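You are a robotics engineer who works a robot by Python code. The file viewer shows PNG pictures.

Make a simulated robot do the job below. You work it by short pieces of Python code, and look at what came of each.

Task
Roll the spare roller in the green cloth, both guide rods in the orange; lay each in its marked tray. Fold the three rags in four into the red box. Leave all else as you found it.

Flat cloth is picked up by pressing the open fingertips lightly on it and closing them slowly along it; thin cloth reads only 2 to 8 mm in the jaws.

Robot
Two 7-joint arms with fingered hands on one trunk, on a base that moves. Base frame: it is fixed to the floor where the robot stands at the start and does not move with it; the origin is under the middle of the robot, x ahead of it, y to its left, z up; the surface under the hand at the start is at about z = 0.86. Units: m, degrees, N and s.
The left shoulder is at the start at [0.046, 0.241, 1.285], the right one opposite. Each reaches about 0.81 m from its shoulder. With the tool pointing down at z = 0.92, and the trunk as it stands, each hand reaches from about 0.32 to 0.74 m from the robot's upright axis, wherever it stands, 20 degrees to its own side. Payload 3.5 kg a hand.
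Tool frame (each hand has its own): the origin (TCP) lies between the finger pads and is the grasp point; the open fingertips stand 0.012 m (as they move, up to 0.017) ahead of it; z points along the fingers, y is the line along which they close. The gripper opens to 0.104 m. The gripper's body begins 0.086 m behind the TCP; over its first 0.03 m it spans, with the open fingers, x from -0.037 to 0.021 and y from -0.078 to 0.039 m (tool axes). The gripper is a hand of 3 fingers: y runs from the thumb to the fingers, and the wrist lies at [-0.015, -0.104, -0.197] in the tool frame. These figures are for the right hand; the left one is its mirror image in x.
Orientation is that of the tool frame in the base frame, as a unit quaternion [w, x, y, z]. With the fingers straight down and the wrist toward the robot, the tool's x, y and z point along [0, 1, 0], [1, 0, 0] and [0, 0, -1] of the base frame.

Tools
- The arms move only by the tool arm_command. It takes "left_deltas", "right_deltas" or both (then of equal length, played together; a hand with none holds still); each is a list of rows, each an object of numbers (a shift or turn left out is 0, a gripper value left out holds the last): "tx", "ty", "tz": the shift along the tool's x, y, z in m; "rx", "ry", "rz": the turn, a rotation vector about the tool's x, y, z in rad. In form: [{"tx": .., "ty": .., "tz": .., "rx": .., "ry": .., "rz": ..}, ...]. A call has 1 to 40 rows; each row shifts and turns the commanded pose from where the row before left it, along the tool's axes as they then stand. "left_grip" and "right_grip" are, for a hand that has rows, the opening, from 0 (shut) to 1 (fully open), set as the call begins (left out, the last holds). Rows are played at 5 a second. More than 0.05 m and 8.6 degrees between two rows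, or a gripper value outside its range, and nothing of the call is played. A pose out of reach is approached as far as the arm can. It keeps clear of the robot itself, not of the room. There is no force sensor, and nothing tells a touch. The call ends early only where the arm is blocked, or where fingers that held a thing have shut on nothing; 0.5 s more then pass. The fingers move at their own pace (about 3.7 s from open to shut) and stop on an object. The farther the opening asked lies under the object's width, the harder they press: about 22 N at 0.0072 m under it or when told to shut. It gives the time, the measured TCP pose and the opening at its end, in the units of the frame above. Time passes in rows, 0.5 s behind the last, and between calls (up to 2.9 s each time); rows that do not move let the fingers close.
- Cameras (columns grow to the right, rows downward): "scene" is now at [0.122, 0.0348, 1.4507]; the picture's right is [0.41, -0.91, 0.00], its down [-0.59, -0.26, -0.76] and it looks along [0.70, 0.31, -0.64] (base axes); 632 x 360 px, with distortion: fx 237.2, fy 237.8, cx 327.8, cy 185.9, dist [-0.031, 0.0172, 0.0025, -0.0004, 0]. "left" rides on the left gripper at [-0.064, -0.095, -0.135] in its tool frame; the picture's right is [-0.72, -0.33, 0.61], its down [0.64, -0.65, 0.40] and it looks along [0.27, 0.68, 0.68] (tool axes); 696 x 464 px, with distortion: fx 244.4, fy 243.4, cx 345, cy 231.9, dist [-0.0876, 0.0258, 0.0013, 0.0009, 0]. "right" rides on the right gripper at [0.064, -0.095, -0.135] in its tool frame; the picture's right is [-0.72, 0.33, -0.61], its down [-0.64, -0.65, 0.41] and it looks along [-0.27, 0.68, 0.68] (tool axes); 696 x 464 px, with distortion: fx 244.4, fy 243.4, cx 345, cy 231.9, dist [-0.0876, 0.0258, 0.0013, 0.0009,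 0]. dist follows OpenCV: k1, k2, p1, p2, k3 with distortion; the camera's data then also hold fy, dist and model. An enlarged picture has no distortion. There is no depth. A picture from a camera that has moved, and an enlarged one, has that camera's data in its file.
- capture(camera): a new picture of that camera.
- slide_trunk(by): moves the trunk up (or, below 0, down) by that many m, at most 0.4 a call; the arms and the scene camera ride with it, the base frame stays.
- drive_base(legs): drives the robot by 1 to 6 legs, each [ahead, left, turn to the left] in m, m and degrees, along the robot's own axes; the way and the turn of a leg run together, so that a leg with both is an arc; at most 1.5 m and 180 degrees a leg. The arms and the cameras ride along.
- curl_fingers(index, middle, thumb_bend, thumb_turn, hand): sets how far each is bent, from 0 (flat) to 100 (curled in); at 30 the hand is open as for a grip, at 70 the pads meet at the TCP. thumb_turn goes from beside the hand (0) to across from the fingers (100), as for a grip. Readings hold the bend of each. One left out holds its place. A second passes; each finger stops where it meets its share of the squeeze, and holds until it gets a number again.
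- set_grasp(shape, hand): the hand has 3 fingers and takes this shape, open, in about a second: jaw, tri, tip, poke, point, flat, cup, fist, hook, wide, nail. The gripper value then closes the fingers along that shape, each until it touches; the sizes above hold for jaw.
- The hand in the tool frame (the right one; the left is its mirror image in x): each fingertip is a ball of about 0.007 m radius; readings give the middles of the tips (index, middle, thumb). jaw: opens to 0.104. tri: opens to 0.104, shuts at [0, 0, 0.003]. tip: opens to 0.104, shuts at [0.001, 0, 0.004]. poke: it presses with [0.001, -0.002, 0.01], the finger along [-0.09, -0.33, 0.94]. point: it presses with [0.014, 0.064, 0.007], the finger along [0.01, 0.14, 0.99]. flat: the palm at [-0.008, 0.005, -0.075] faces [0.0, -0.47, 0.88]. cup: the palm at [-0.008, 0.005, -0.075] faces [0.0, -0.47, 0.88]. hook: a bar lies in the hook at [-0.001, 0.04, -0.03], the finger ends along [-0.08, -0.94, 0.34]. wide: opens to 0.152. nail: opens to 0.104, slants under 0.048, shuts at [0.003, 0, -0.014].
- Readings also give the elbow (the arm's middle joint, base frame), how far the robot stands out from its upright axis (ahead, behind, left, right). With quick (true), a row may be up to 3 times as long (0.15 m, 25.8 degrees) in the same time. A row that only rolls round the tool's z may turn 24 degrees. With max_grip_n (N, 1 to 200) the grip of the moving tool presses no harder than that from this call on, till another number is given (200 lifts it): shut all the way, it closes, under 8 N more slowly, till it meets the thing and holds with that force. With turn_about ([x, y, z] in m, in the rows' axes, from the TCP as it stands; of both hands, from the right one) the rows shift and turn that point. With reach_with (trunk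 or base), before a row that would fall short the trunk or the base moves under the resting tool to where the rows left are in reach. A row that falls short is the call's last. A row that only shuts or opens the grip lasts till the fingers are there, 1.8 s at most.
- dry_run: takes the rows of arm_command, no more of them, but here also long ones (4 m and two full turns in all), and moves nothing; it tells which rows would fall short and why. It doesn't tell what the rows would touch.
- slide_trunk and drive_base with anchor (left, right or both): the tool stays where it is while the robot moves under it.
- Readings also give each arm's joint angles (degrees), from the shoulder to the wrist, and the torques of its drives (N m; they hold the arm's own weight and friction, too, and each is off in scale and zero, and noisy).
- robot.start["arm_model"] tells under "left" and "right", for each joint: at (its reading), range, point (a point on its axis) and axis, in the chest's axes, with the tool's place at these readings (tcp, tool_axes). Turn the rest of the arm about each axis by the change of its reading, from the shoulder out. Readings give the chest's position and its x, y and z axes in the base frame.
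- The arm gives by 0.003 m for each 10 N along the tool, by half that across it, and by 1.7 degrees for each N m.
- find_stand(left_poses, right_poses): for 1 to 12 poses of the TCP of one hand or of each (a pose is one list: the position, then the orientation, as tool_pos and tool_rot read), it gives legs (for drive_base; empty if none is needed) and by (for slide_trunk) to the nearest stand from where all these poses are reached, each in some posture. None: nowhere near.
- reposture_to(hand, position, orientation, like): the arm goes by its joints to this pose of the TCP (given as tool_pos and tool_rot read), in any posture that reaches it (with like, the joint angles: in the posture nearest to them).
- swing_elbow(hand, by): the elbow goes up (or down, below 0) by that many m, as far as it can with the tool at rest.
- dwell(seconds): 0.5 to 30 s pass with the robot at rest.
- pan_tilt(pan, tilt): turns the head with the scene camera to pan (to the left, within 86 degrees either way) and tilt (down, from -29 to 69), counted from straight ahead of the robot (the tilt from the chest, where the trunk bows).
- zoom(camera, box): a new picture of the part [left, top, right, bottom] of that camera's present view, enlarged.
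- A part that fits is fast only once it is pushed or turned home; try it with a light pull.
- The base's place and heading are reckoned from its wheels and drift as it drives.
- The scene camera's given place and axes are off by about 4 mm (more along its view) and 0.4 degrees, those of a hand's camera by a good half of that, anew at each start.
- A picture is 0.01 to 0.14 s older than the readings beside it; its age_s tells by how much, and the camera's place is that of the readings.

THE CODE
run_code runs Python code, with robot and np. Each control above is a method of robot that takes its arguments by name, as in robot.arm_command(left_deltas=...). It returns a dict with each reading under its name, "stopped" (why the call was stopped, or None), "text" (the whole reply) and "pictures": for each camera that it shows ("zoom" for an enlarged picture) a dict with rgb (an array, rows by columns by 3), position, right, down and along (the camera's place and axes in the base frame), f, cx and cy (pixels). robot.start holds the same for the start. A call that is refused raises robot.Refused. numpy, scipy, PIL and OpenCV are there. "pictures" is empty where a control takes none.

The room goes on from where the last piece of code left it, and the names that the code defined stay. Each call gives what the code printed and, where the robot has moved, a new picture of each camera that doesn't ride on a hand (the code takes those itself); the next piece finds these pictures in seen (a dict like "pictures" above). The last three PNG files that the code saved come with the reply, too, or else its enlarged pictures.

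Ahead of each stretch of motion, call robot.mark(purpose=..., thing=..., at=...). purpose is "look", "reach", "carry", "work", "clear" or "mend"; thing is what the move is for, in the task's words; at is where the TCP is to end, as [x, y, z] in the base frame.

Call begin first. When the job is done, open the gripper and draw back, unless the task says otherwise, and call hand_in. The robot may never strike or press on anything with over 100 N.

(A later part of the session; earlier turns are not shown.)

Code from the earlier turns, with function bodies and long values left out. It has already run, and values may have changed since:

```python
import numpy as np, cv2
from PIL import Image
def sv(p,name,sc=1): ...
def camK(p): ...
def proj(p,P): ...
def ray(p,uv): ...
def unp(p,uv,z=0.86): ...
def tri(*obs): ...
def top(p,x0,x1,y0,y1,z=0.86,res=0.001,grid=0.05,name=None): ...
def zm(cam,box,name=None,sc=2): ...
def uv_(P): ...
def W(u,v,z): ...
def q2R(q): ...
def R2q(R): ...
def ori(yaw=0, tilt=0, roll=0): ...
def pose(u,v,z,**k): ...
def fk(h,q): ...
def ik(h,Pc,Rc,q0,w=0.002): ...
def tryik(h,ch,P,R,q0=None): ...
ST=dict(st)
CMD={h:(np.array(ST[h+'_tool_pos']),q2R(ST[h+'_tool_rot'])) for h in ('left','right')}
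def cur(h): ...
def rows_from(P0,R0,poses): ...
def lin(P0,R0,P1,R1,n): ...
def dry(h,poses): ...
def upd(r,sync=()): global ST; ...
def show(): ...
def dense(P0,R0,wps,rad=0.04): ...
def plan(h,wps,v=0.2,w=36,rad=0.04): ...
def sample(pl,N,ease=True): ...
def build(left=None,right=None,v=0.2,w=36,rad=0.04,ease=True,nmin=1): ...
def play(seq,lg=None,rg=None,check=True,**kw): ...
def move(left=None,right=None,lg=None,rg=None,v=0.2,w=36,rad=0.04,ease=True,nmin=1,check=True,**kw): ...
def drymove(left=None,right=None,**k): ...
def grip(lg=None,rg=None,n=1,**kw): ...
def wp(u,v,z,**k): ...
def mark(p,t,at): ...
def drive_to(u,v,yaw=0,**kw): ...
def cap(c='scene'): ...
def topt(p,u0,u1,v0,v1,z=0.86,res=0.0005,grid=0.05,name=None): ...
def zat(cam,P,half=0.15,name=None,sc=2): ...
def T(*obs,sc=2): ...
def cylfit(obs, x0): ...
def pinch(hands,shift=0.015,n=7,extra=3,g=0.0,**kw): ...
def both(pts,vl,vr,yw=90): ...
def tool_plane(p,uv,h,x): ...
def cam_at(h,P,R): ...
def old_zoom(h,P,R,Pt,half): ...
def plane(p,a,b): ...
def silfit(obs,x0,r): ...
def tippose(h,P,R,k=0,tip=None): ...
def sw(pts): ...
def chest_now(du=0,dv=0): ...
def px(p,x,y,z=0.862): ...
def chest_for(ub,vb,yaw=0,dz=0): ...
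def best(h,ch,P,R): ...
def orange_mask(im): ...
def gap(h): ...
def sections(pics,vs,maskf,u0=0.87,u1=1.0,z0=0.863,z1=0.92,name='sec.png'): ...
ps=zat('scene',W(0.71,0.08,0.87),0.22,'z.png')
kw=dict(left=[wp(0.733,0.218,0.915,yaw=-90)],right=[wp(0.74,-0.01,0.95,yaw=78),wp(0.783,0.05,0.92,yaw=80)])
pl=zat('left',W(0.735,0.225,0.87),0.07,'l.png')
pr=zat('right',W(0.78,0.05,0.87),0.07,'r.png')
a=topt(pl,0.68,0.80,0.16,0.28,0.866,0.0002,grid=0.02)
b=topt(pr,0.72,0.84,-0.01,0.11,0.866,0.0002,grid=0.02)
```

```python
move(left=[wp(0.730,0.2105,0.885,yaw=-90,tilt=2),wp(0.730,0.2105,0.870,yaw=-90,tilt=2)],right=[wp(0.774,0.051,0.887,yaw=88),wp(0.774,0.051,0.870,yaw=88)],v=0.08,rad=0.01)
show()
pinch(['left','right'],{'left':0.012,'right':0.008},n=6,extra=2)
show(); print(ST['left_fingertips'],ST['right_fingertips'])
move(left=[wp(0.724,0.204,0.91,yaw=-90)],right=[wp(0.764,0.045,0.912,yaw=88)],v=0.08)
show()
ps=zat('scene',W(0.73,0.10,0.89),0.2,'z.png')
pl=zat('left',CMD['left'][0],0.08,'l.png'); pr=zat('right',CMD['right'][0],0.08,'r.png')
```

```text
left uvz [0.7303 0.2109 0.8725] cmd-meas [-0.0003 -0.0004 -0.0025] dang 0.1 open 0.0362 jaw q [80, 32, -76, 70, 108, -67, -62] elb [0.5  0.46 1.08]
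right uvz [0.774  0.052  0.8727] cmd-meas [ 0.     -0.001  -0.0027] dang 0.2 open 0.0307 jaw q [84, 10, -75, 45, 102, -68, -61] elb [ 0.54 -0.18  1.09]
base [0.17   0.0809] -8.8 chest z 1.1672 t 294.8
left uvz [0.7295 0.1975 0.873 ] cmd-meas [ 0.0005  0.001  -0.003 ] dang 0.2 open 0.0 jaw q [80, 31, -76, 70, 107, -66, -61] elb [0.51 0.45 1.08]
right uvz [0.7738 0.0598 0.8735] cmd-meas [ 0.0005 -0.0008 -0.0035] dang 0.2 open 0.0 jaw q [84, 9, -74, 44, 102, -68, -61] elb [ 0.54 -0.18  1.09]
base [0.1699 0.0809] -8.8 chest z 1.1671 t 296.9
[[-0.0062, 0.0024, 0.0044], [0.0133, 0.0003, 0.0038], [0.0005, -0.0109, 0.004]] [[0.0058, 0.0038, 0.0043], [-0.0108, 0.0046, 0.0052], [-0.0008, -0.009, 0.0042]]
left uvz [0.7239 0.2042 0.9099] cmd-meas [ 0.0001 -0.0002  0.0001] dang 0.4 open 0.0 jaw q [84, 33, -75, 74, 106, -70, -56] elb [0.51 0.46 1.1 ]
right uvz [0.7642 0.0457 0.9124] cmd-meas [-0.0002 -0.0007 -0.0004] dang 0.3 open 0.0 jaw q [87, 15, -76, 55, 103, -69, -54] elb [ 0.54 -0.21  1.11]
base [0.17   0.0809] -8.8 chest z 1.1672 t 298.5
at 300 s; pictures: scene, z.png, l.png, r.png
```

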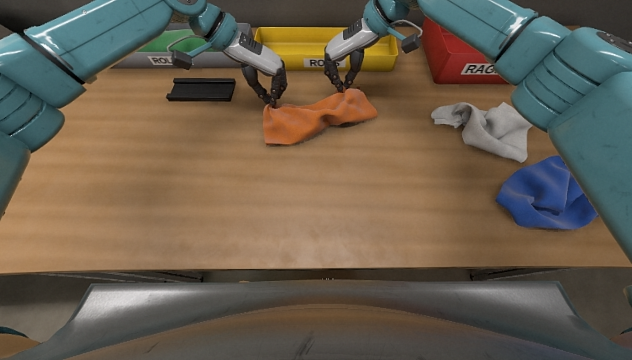

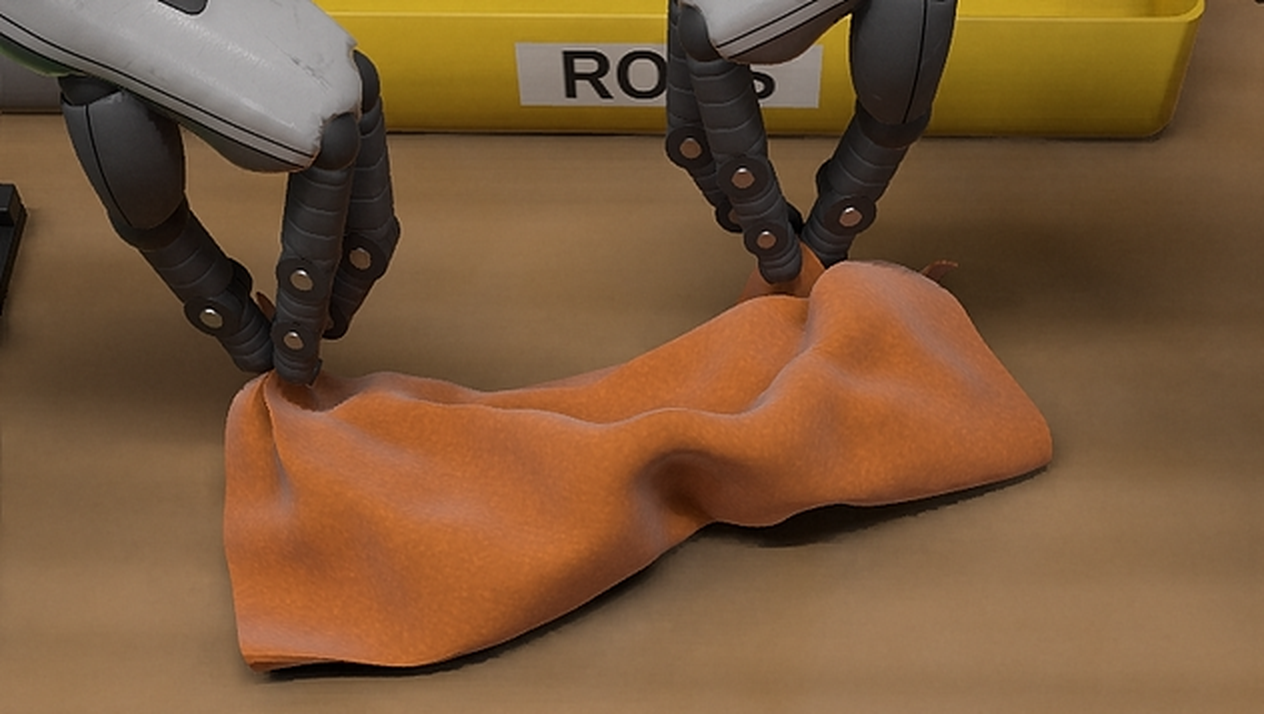

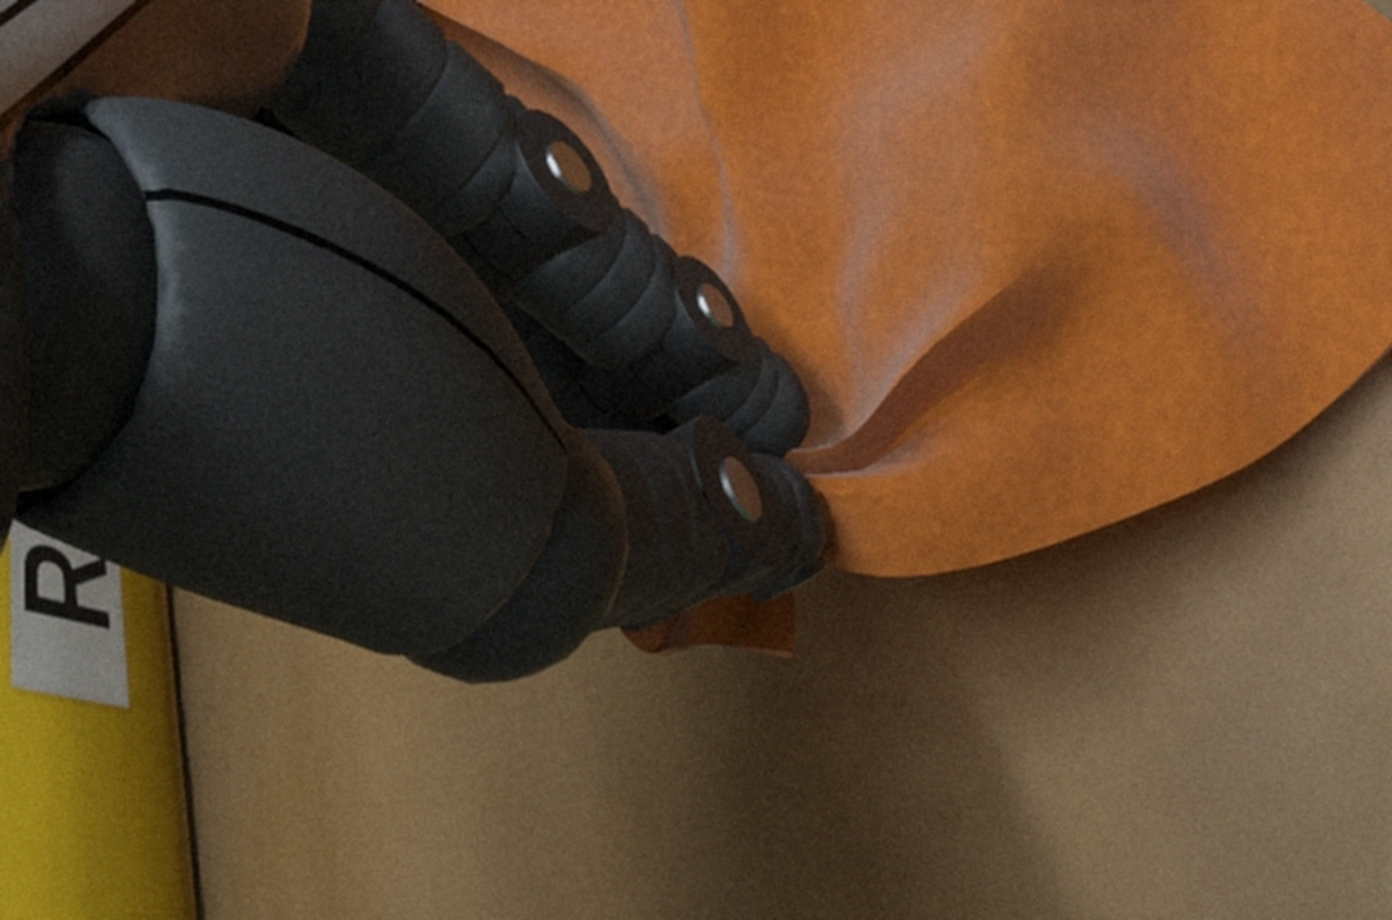

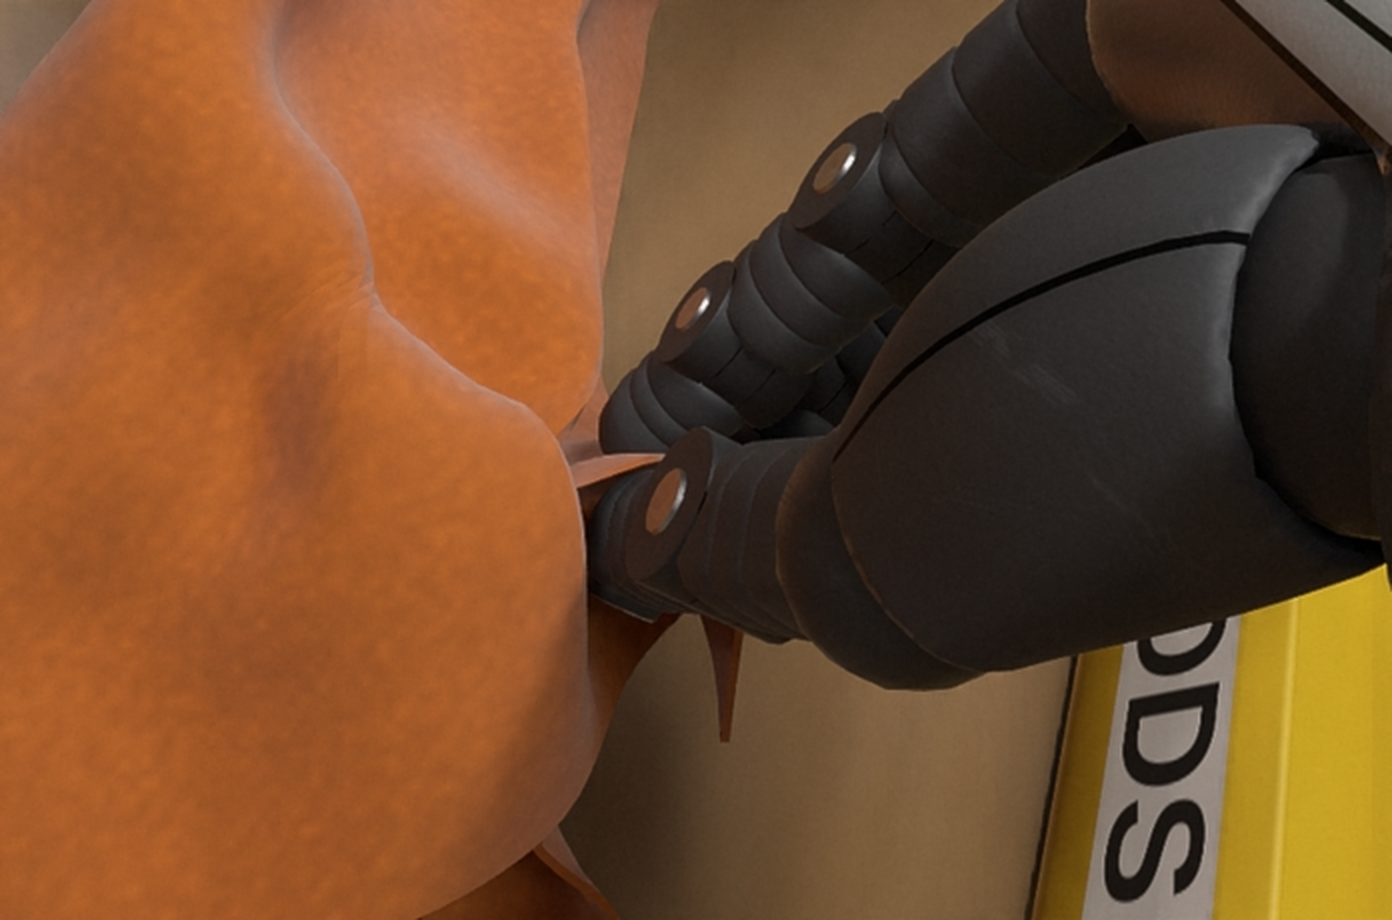

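```python
L=[wp(0.70,0.204,0.955,yaw=-90,roll=3),wp(0.64,0.20,0.985,yaw=-90,roll=12),wp(0.56,0.198,0.96,yaw=-90,roll=24),wp(0.515,0.196,0.905,yaw=-90,roll=30)]
R=[wp(0.74,0.02,0.965,yaw=90,roll=-3),wp(0.67,-0.015,1.0,yaw=90,roll=-12),wp(0.58,-0.028,0.97,yaw=90,roll=-24),wp(0.525,-0.03,0.905,yaw=90,roll=-30)]
print(drymove(left=L,right=R))
move(left=L,right=R,v=0.12)
show()
ps=zat('scene',W(0.64,0.09,0.87),0.26,'z.png')
topt(ps,0.46,0.82,-0.12,0.28,0.865,0.0004,name='top.png')
```

```text
left hand would fall short: row 9, 10, 11 (row 9: joint 4 at its end (1 is at the shoulder); short by 0.02 m and 2.0 degrees; the last pose is in reach with the trunk moved by 0.05 m; with reach_with the robot looks for a place from which the rows are in reach)
right hand would fall short: row 9, 10, 11 (row 9: joint 4 at its end (1 is at the shoulder); short by 0.005 m and 0.0 degrees; the last pose is in reach with the trunk moved by 0.05 m; with reach_with the robot looks for a place from which the rows are in reach)
left fingertips at the last pose, as now bent (base frame): [[0.535, 0.112, 0.898], [0.549, 0.112, 0.905], [0.543, 0.124, 0.901]]
right fingertips at the last pose, as now bent (base frame): [[0.512, -0.107, 0.899], [0.526, -0.11, 0.906], [0.516, -0.12, 0.902]]
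Traceback (most recent call last):
  File "code124", line 4, in <module>
    move(left=L,right=R,v=0.12)
    ~~~~^^^^^^^^^^^^^^^^^^^^^^^
  File "code10", line 64, in move
    return play(build(left,right,v,w,rad,ease,nmin),lg,rg,check,**kw)
  File "code10", line 53, in play
    raise RuntimeError('DRY: '+t)
RuntimeError: DRY: left hand would fall short: row 13, 14, 15, 16 (row 13: joint 4 at its end (1 is at the shoulder); short by 0.013 m and 1.0 degrees; the last pose is in reach with the trunk moved by 0.05 m; with reach_with the robot looks for a place from which the rows are in reach)
right hand would fall short: row 14, 15, 16 (row 14: joint 4 at its end (1 is at the shoulder); short by 0.018 m and 1.0 degrees; the last pose is in reach with the trunk moved by 0.05 m; with reach_with the robot looks for a place from which the rows are in reach)
left fingertips at the last pose, as now bent (base frame): [[0.535, 0.112, 0.898], [0.548, 0.112, 0.905], [0.543, 0.124, 0.901]]
right fingertips at the last pose, as now bent (base frame): [[0.513, -0.107, 0.899], [0.527, -0.11, 0.906], [0.516, -0.12, 0.902]]
at 300 s; pictures: scene
```

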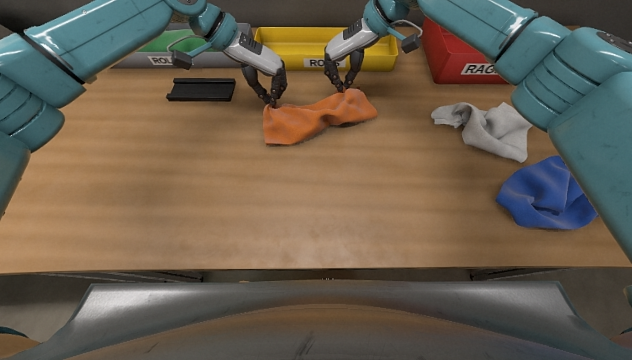

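```python
L=[wp(0.70,0.204,0.955,yaw=-90,roll=3),wp(0.64,0.20,0.985,yaw=-90,roll=6),wp(0.56,0.198,0.96,yaw=-90,roll=6),wp(0.515,0.196,0.905,yaw=-90,roll=6)]
R=[wp(0.74,0.02,0.965,yaw=90,roll=-3),wp(0.67,-0.015,1.0,yaw=90,roll=-6),wp(0.58,-0.028,0.97,yaw=90,roll=-6),wp(0.525,-0.03,0.905,yaw=90,roll=-6)]
move(left=L,right=R,v=0.12)
show()
ps=zat('scene',W(0.64,0.09,0.87),0.26,'z.png')
topt(ps,0.46,0.82,-0.12,0.28,0.865,0.0004,name='top.png')
```

```text
left uvz [0.5151 0.1966 0.9046] cmd-meas [-0.0001 -0.0006  0.0004] dang 0.3 open 0.0 jaw q [79, 59, -82, 136, 80, -54, -17] elb [0.42 0.56 1.1 ]
right uvz [ 0.5255 -0.0294  0.9045] cmd-meas [-0.0005 -0.0006  0.0005] dang 0.1 open 0.0 jaw q [78, 57, -81, 134, 81, -54, -18] elb [ 0.42 -0.4   1.1 ]
base [0.17   0.0809] -8.8 chest z 1.1673 t 303.5
at 304 s; pictures: scene, z.png, top.png
```

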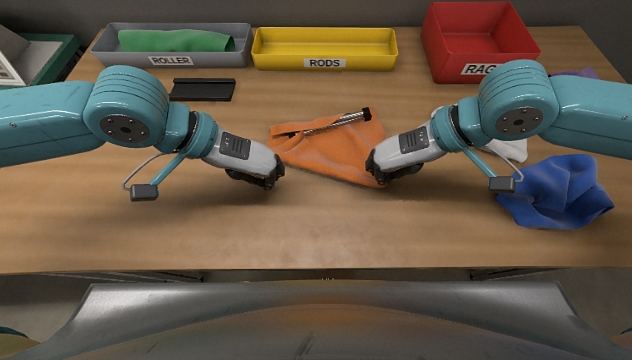

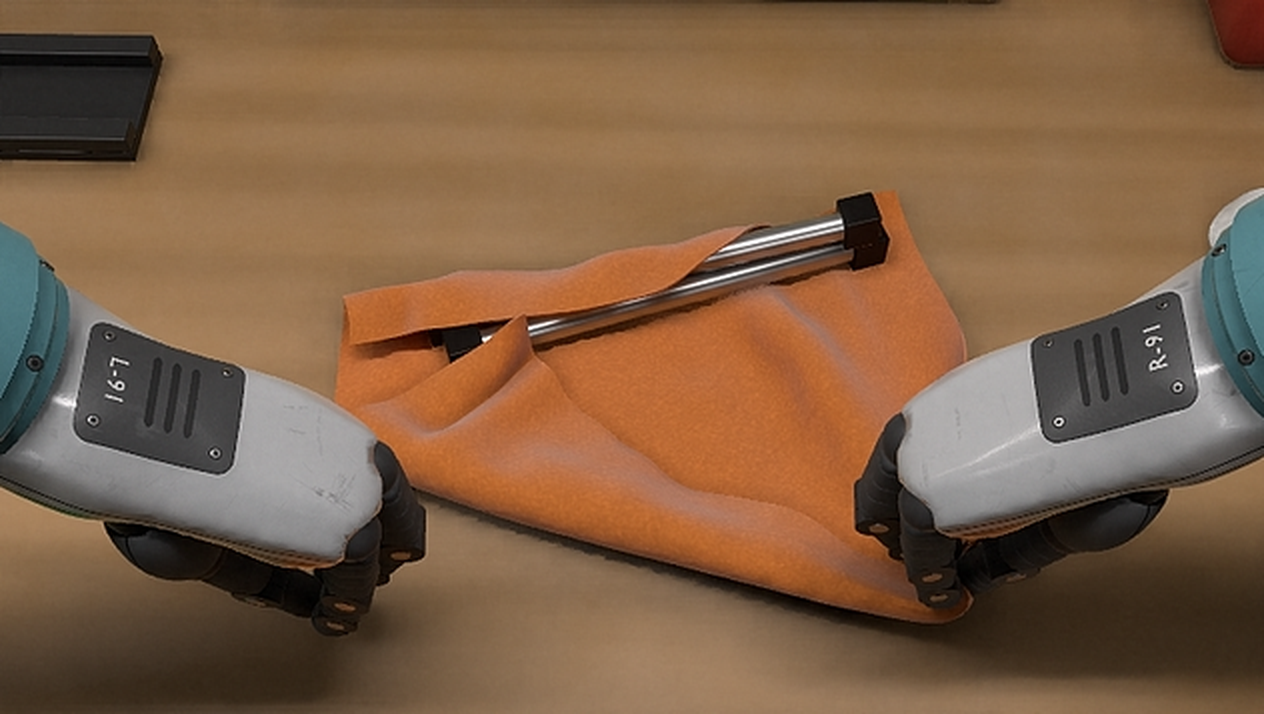

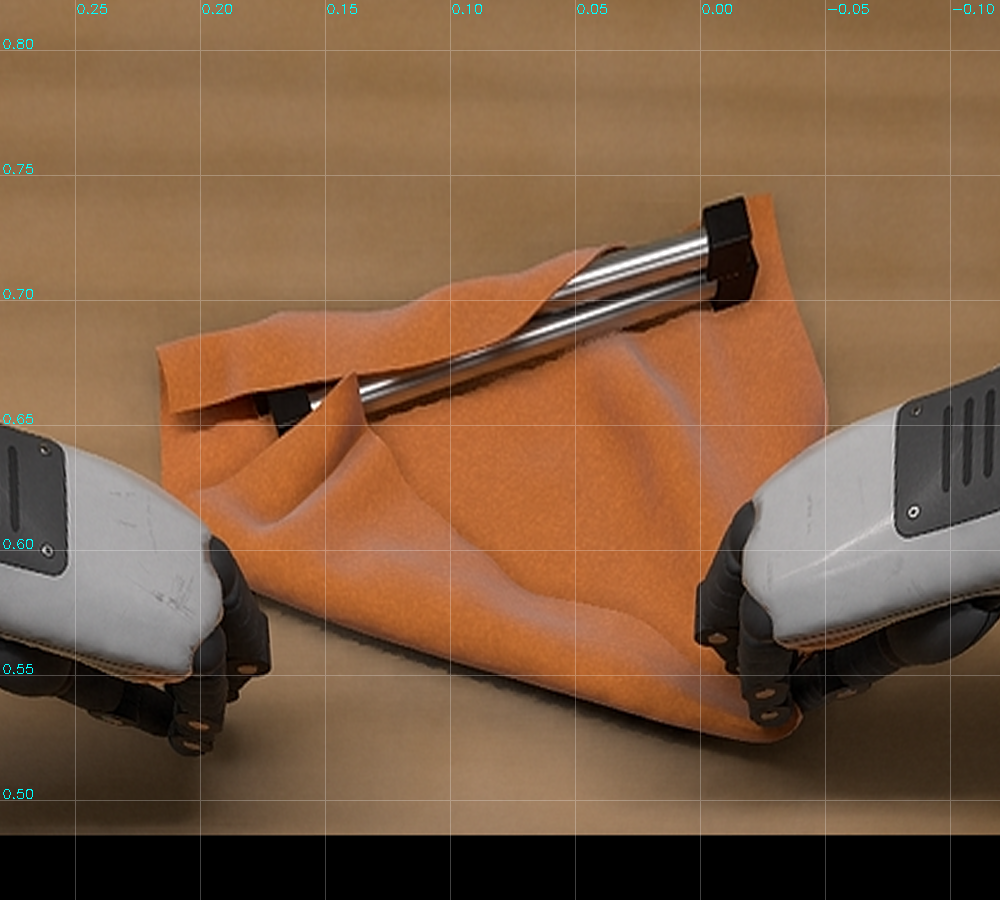

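```python
ps=zat('scene',W(0.645,0.15,0.875),0.09,'z.png')
pl=zat('left',W(0.645,0.15,0.875),0.08,'l.png'); pr=zat('right',W(0.645,0.15,0.875),0.08,'r.png')
```

```text
at 304 s; pictures: z.png, l.png, r.png
```

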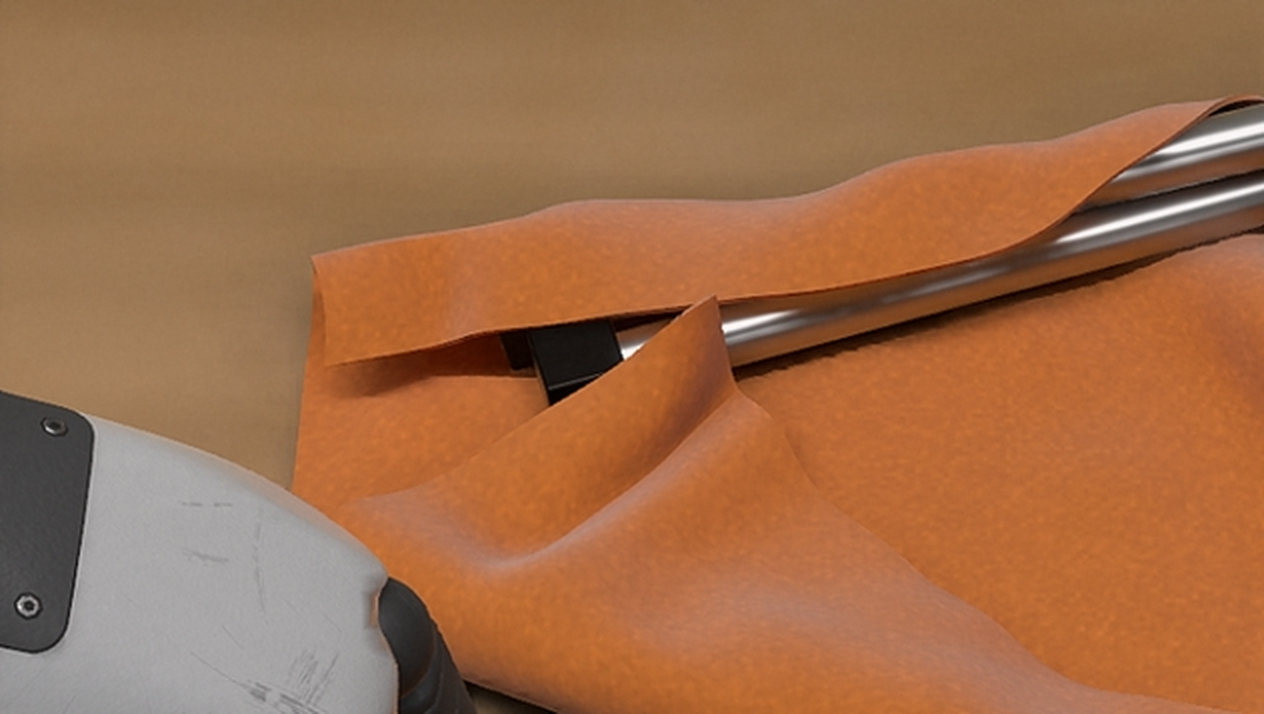

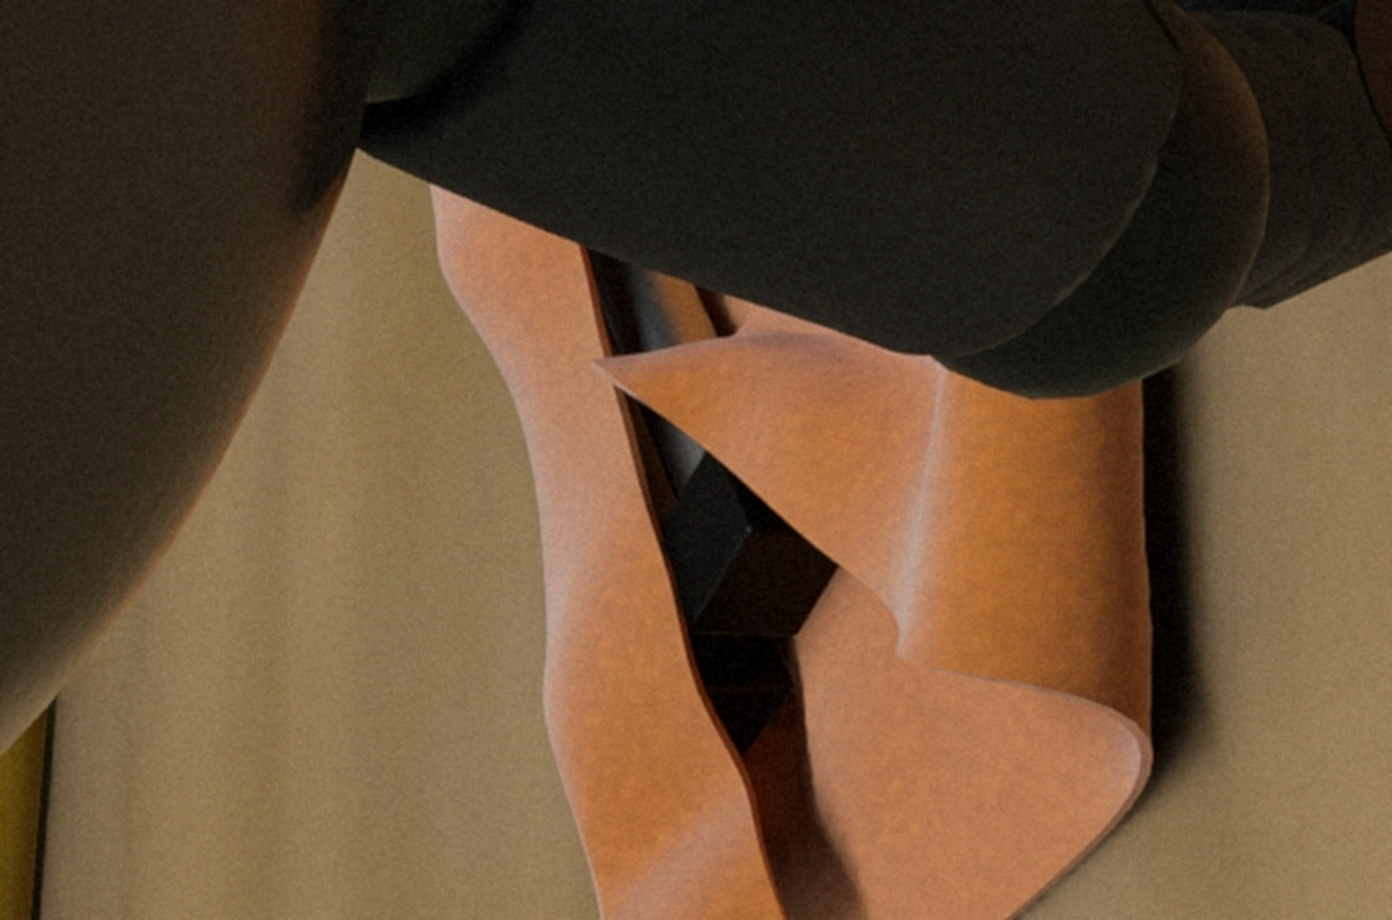

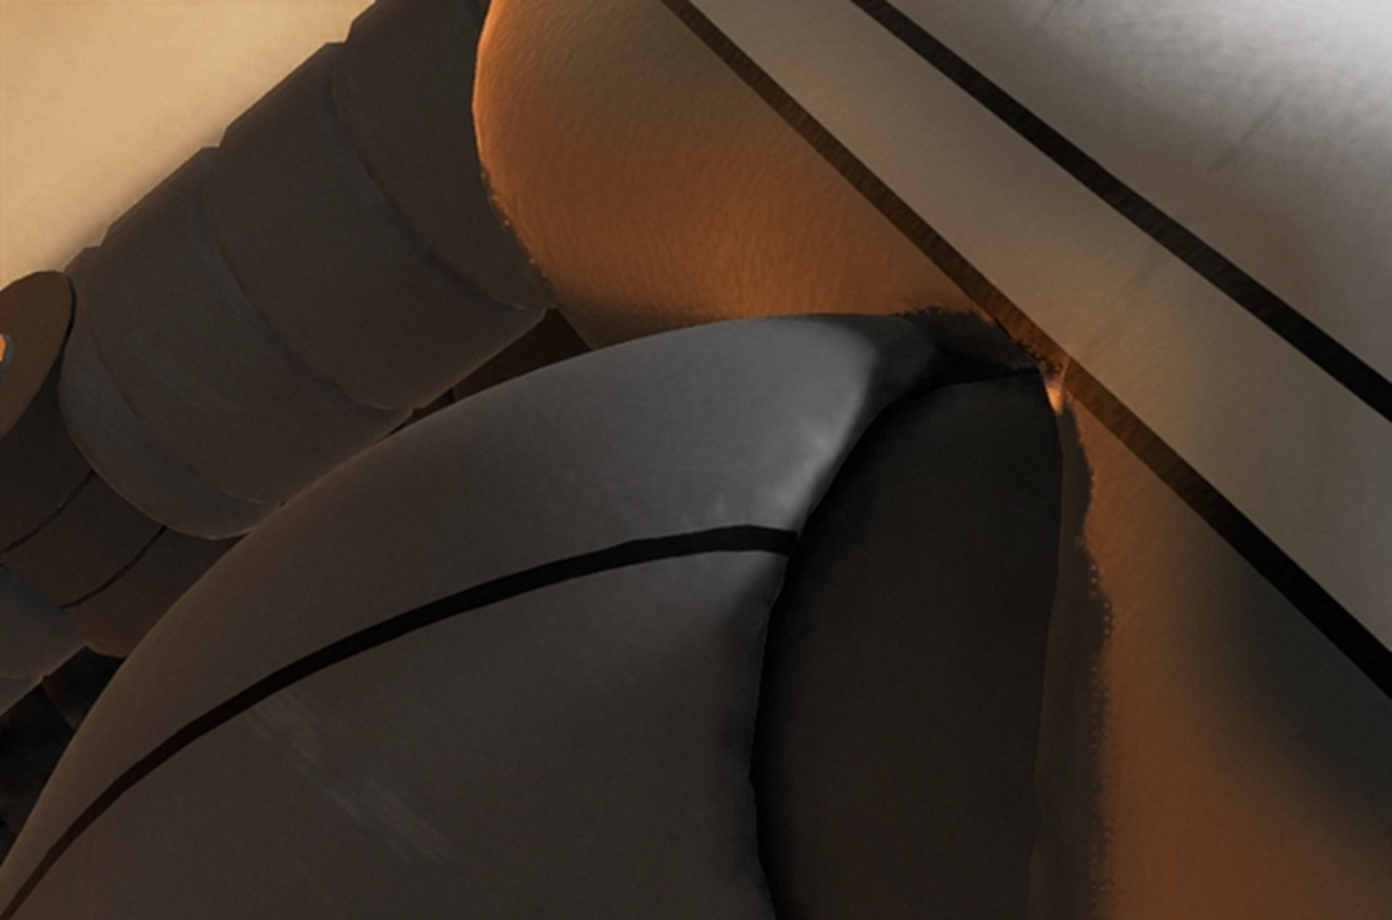

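```python
T((ps,(716,297)),(pl,(595,362)))
T((ps,(737,385)),(pl,(738,335)))
T((ps,(365,498)),(pl,(905,658)))
T((ps,(520,560)),(pl,(940,368)))
T((ps,(548,392)),(pl,(748,530)))
```

```text
[0.6532 0.1347 0.8861] [0.0003, 0.0003]
[0.6469 0.1321 0.8685] [0.0001, 0.0001]
[0.61   0.1959 0.8835] [0.0003, 0.0003]
[0.6    0.1682 0.8791] [0.0, 0.0]
[0.6373 0.1658 0.8789] [0.0, 0.0]
at 304 s; pictures: none, as the robot has not moved
```

```python
mark('mend','orange cloth',W(0.505,0.175,0.873))
move(left=[wp(0.57,0.16,0.92,yaw=-90),wp(0.628,0.131,0.90,yaw=-90),wp(0.628,0.131,0.8725,yaw=-90)],right=[wp(0.505,-0.04,0.882,yaw=90,roll=0)],v=0.12,rad=0.015)
show()
move(left=[wp(0.56,0.152,0.8725,yaw=-90),wp(0.515,0.172,0.8725,yaw=-90)],v=0.06)
show()
ps=zat('scene',W(0.62,0.09,0.87),0.26,'z.png')
topt(ps,0.46,0.80,-0.12,0.28,0.865,0.0004,name='top.png')
pl=zat('left',W(0.53,0.17,0.87),0.1,'l.png')
```

```text
left uvz [0.6284 0.1308 0.8724] cmd-meas [-0.0004  0.0002  0.0001] dang 0.4 open 0.0 jaw q [80, 35, -82, 100, 93, -57, -32] elb [0.5  0.47 1.08]
right uvz [ 0.506  -0.0398  0.8817] cmd-meas [-0.001  -0.0002  0.0003] dang 0.2 open 0.0 jaw q [75, 59, -82, 132, 85, -53, -22] elb [ 0.41 -0.4   1.09]
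base [0.17   0.0809] -8.8 chest z 1.1679 t 305.9
left uvz [0.5152 0.1715 0.8729] cmd-meas [-0.0002  0.0005 -0.0004] dang 0.4 open 0.0 jaw q [76, 52, -85, 129, 81, -53, -17] elb [0.44 0.54 1.08]
right uvz [ 0.5061 -0.0398  0.8817] cmd-meas [-0.0011 -0.0002  0.0003] dang 0.2 open 0.0 jaw q [75, 59, -82, 133, 85, -54, -21] elb [ 0.41 -0.4   1.09]
base [0.17   0.0809] -8.8 chest z 1.167 t 309.1
at 309 s; pictures: scene, z.png, top.png, l.png
```

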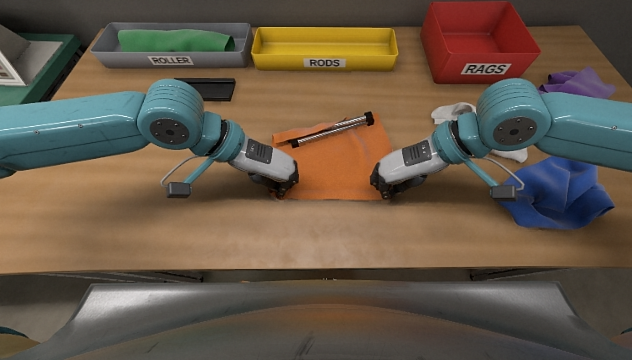

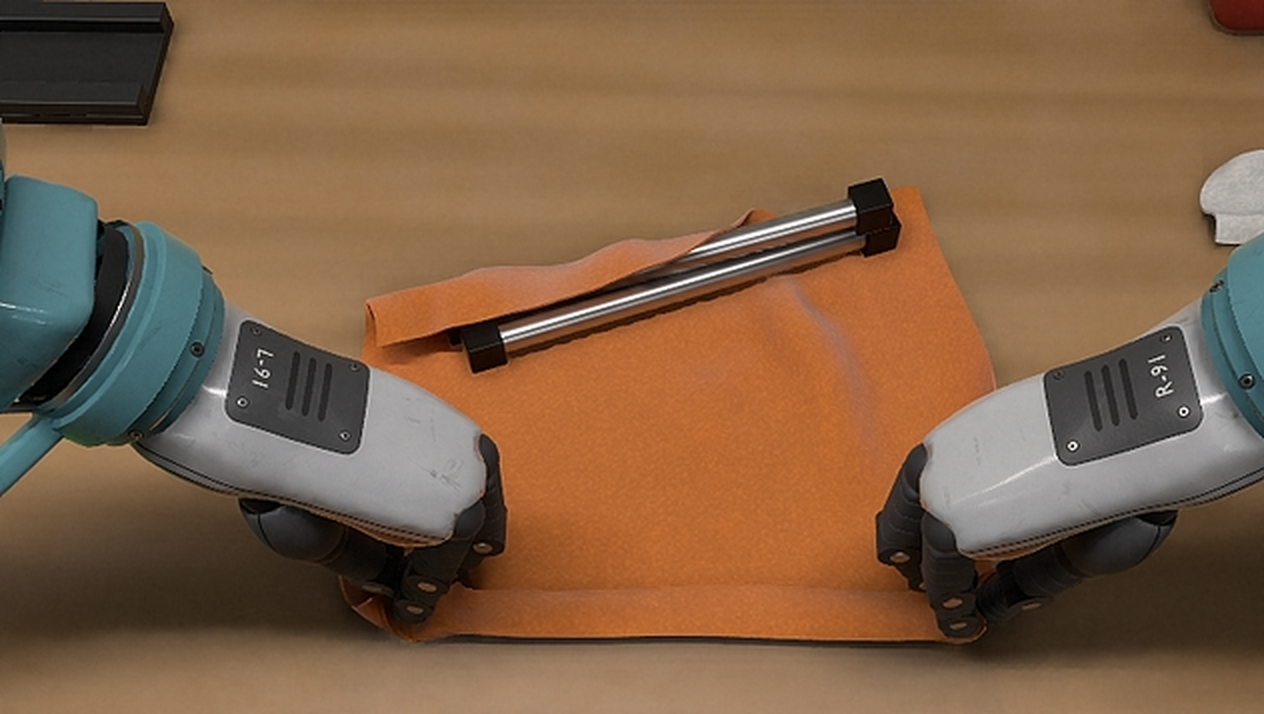

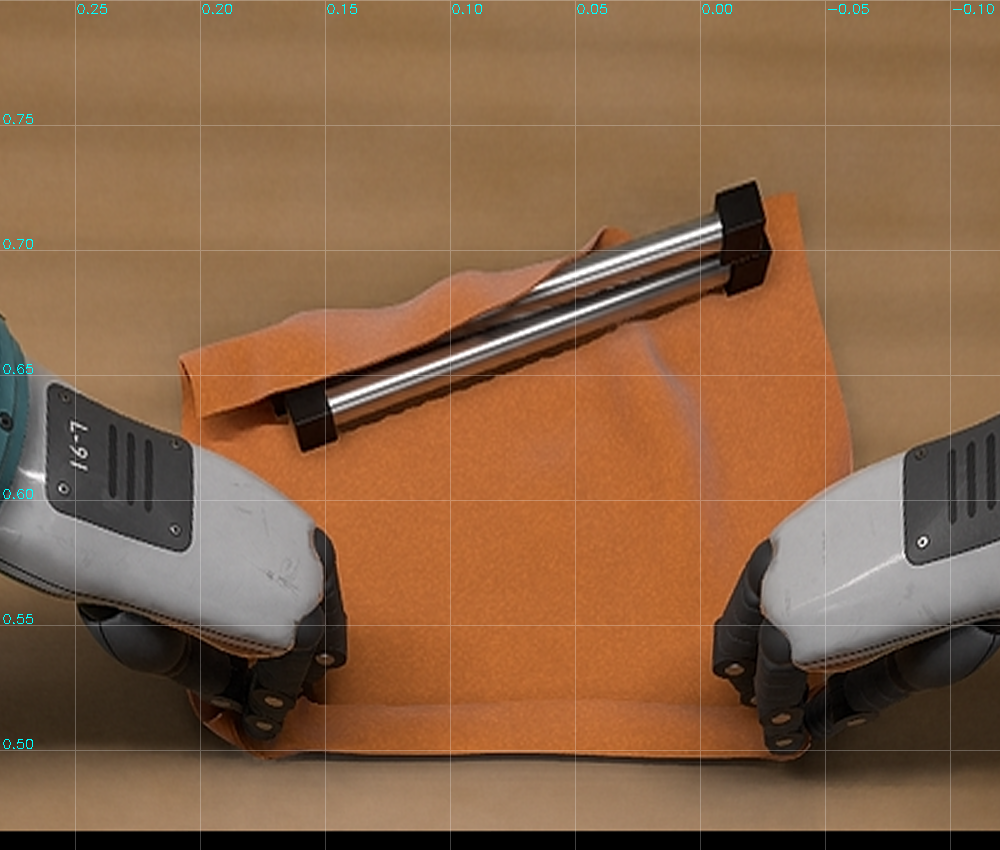

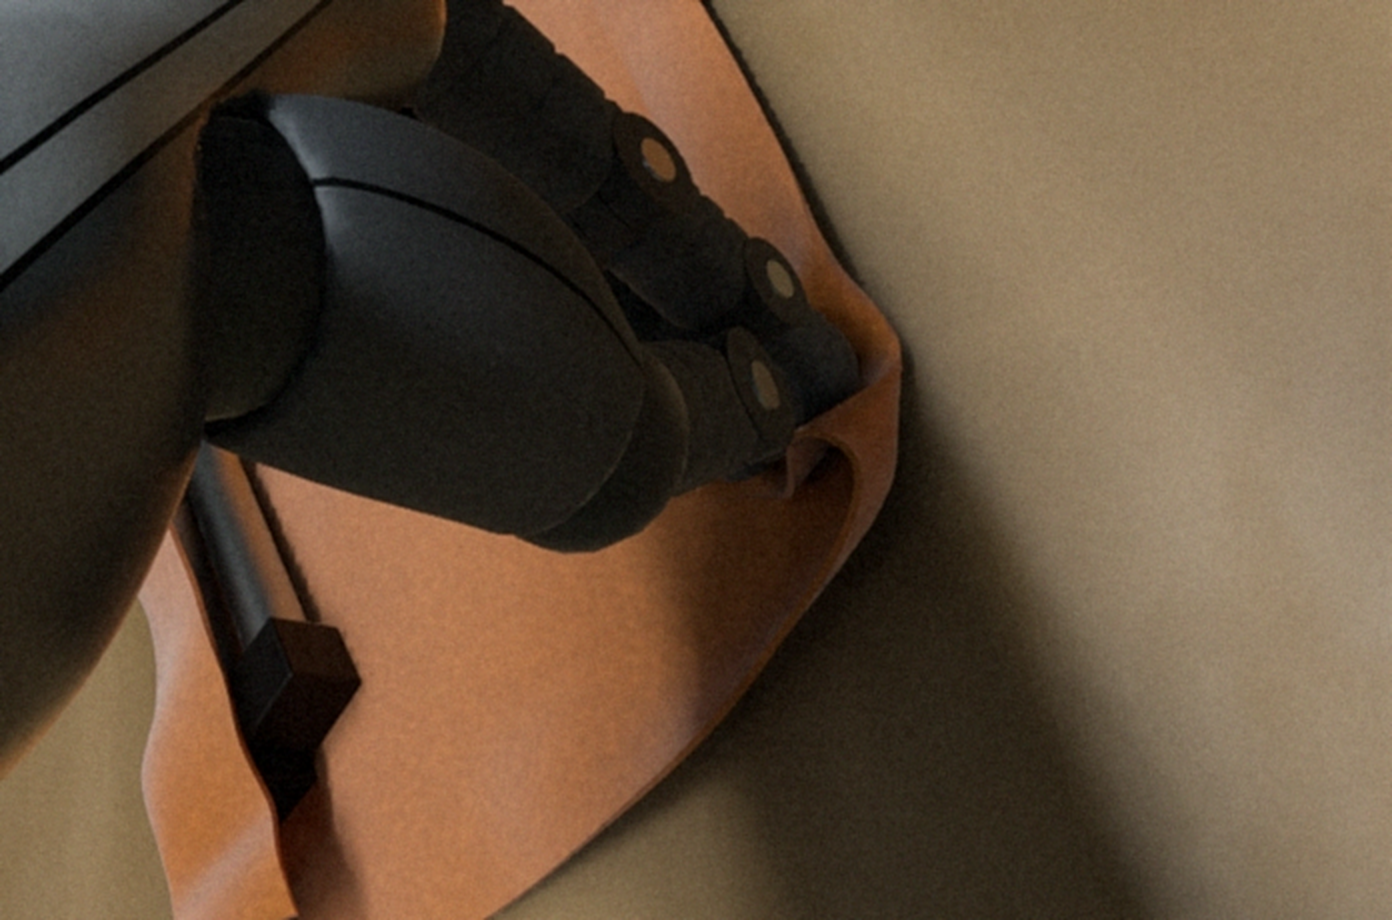

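```python
move(right=[wp(0.503,-0.04,0.876,yaw=90)],left=[wp(0.505,0.175,0.874,yaw=-90)],rg=0.2,v=0.05,nmin=4)
L=[wp(0.488,0.18,0.880,yaw=-90),wp(0.483,0.185,0.90,yaw=-90),wp(0.52,0.19,0.935,yaw=-85),wp(0.625,0.19,0.925,yaw=-80)]
R=[wp(0.488,-0.042,0.880,yaw=90),wp(0.483,-0.046,0.90,yaw=90),wp(0.52,-0.05,0.94,yaw=85),wp(0.68,-0.04,0.935,yaw=70)]
print(drymove(left=L,right=R))
move(left=L,right=R,v=0.14,rad=0.015)
show()
ps=zat('scene',W(0.60,0.08,0.87),0.24,'z.png')
pl=zat('left',W(0.655,0.16,0.87),0.08,'l.png'); pr=zat('right',W(0.70,-0.01,0.87),0.07,'r.png')
```

```text
every row is in reach
left fingertips at the last pose, as now bent (base frame): [[0.641, 0.092, 0.922], [0.657, 0.091, 0.921], [0.649, 0.091, 0.924]]
right fingertips at the last pose, as now bent (base frame): [[0.669, -0.128, 0.931], [0.684, -0.135, 0.931], [0.657, -0.162, 0.932]]
left uvz [0.6249 0.1898 0.9243] cmd-meas [0.0001 0.0002 0.0007] dang 0.4 open 0.0 jaw q [84, 47, -79, 110, 94, -59, -22] elb [0.46 0.53 1.11]
right uvz [ 0.6805 -0.0395  0.9346] cmd-meas [-0.0005 -0.0005  0.0004] dang 0.3 open 0.0198 jaw q [85, 45, -77, 101, 92, -59, -18] elb [ 0.47 -0.35  1.11]
base [0.17   0.0809] -8.8 chest z 1.167 t 312.9
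at 313 s; pictures: scene, z.png, l.png, r.png
```

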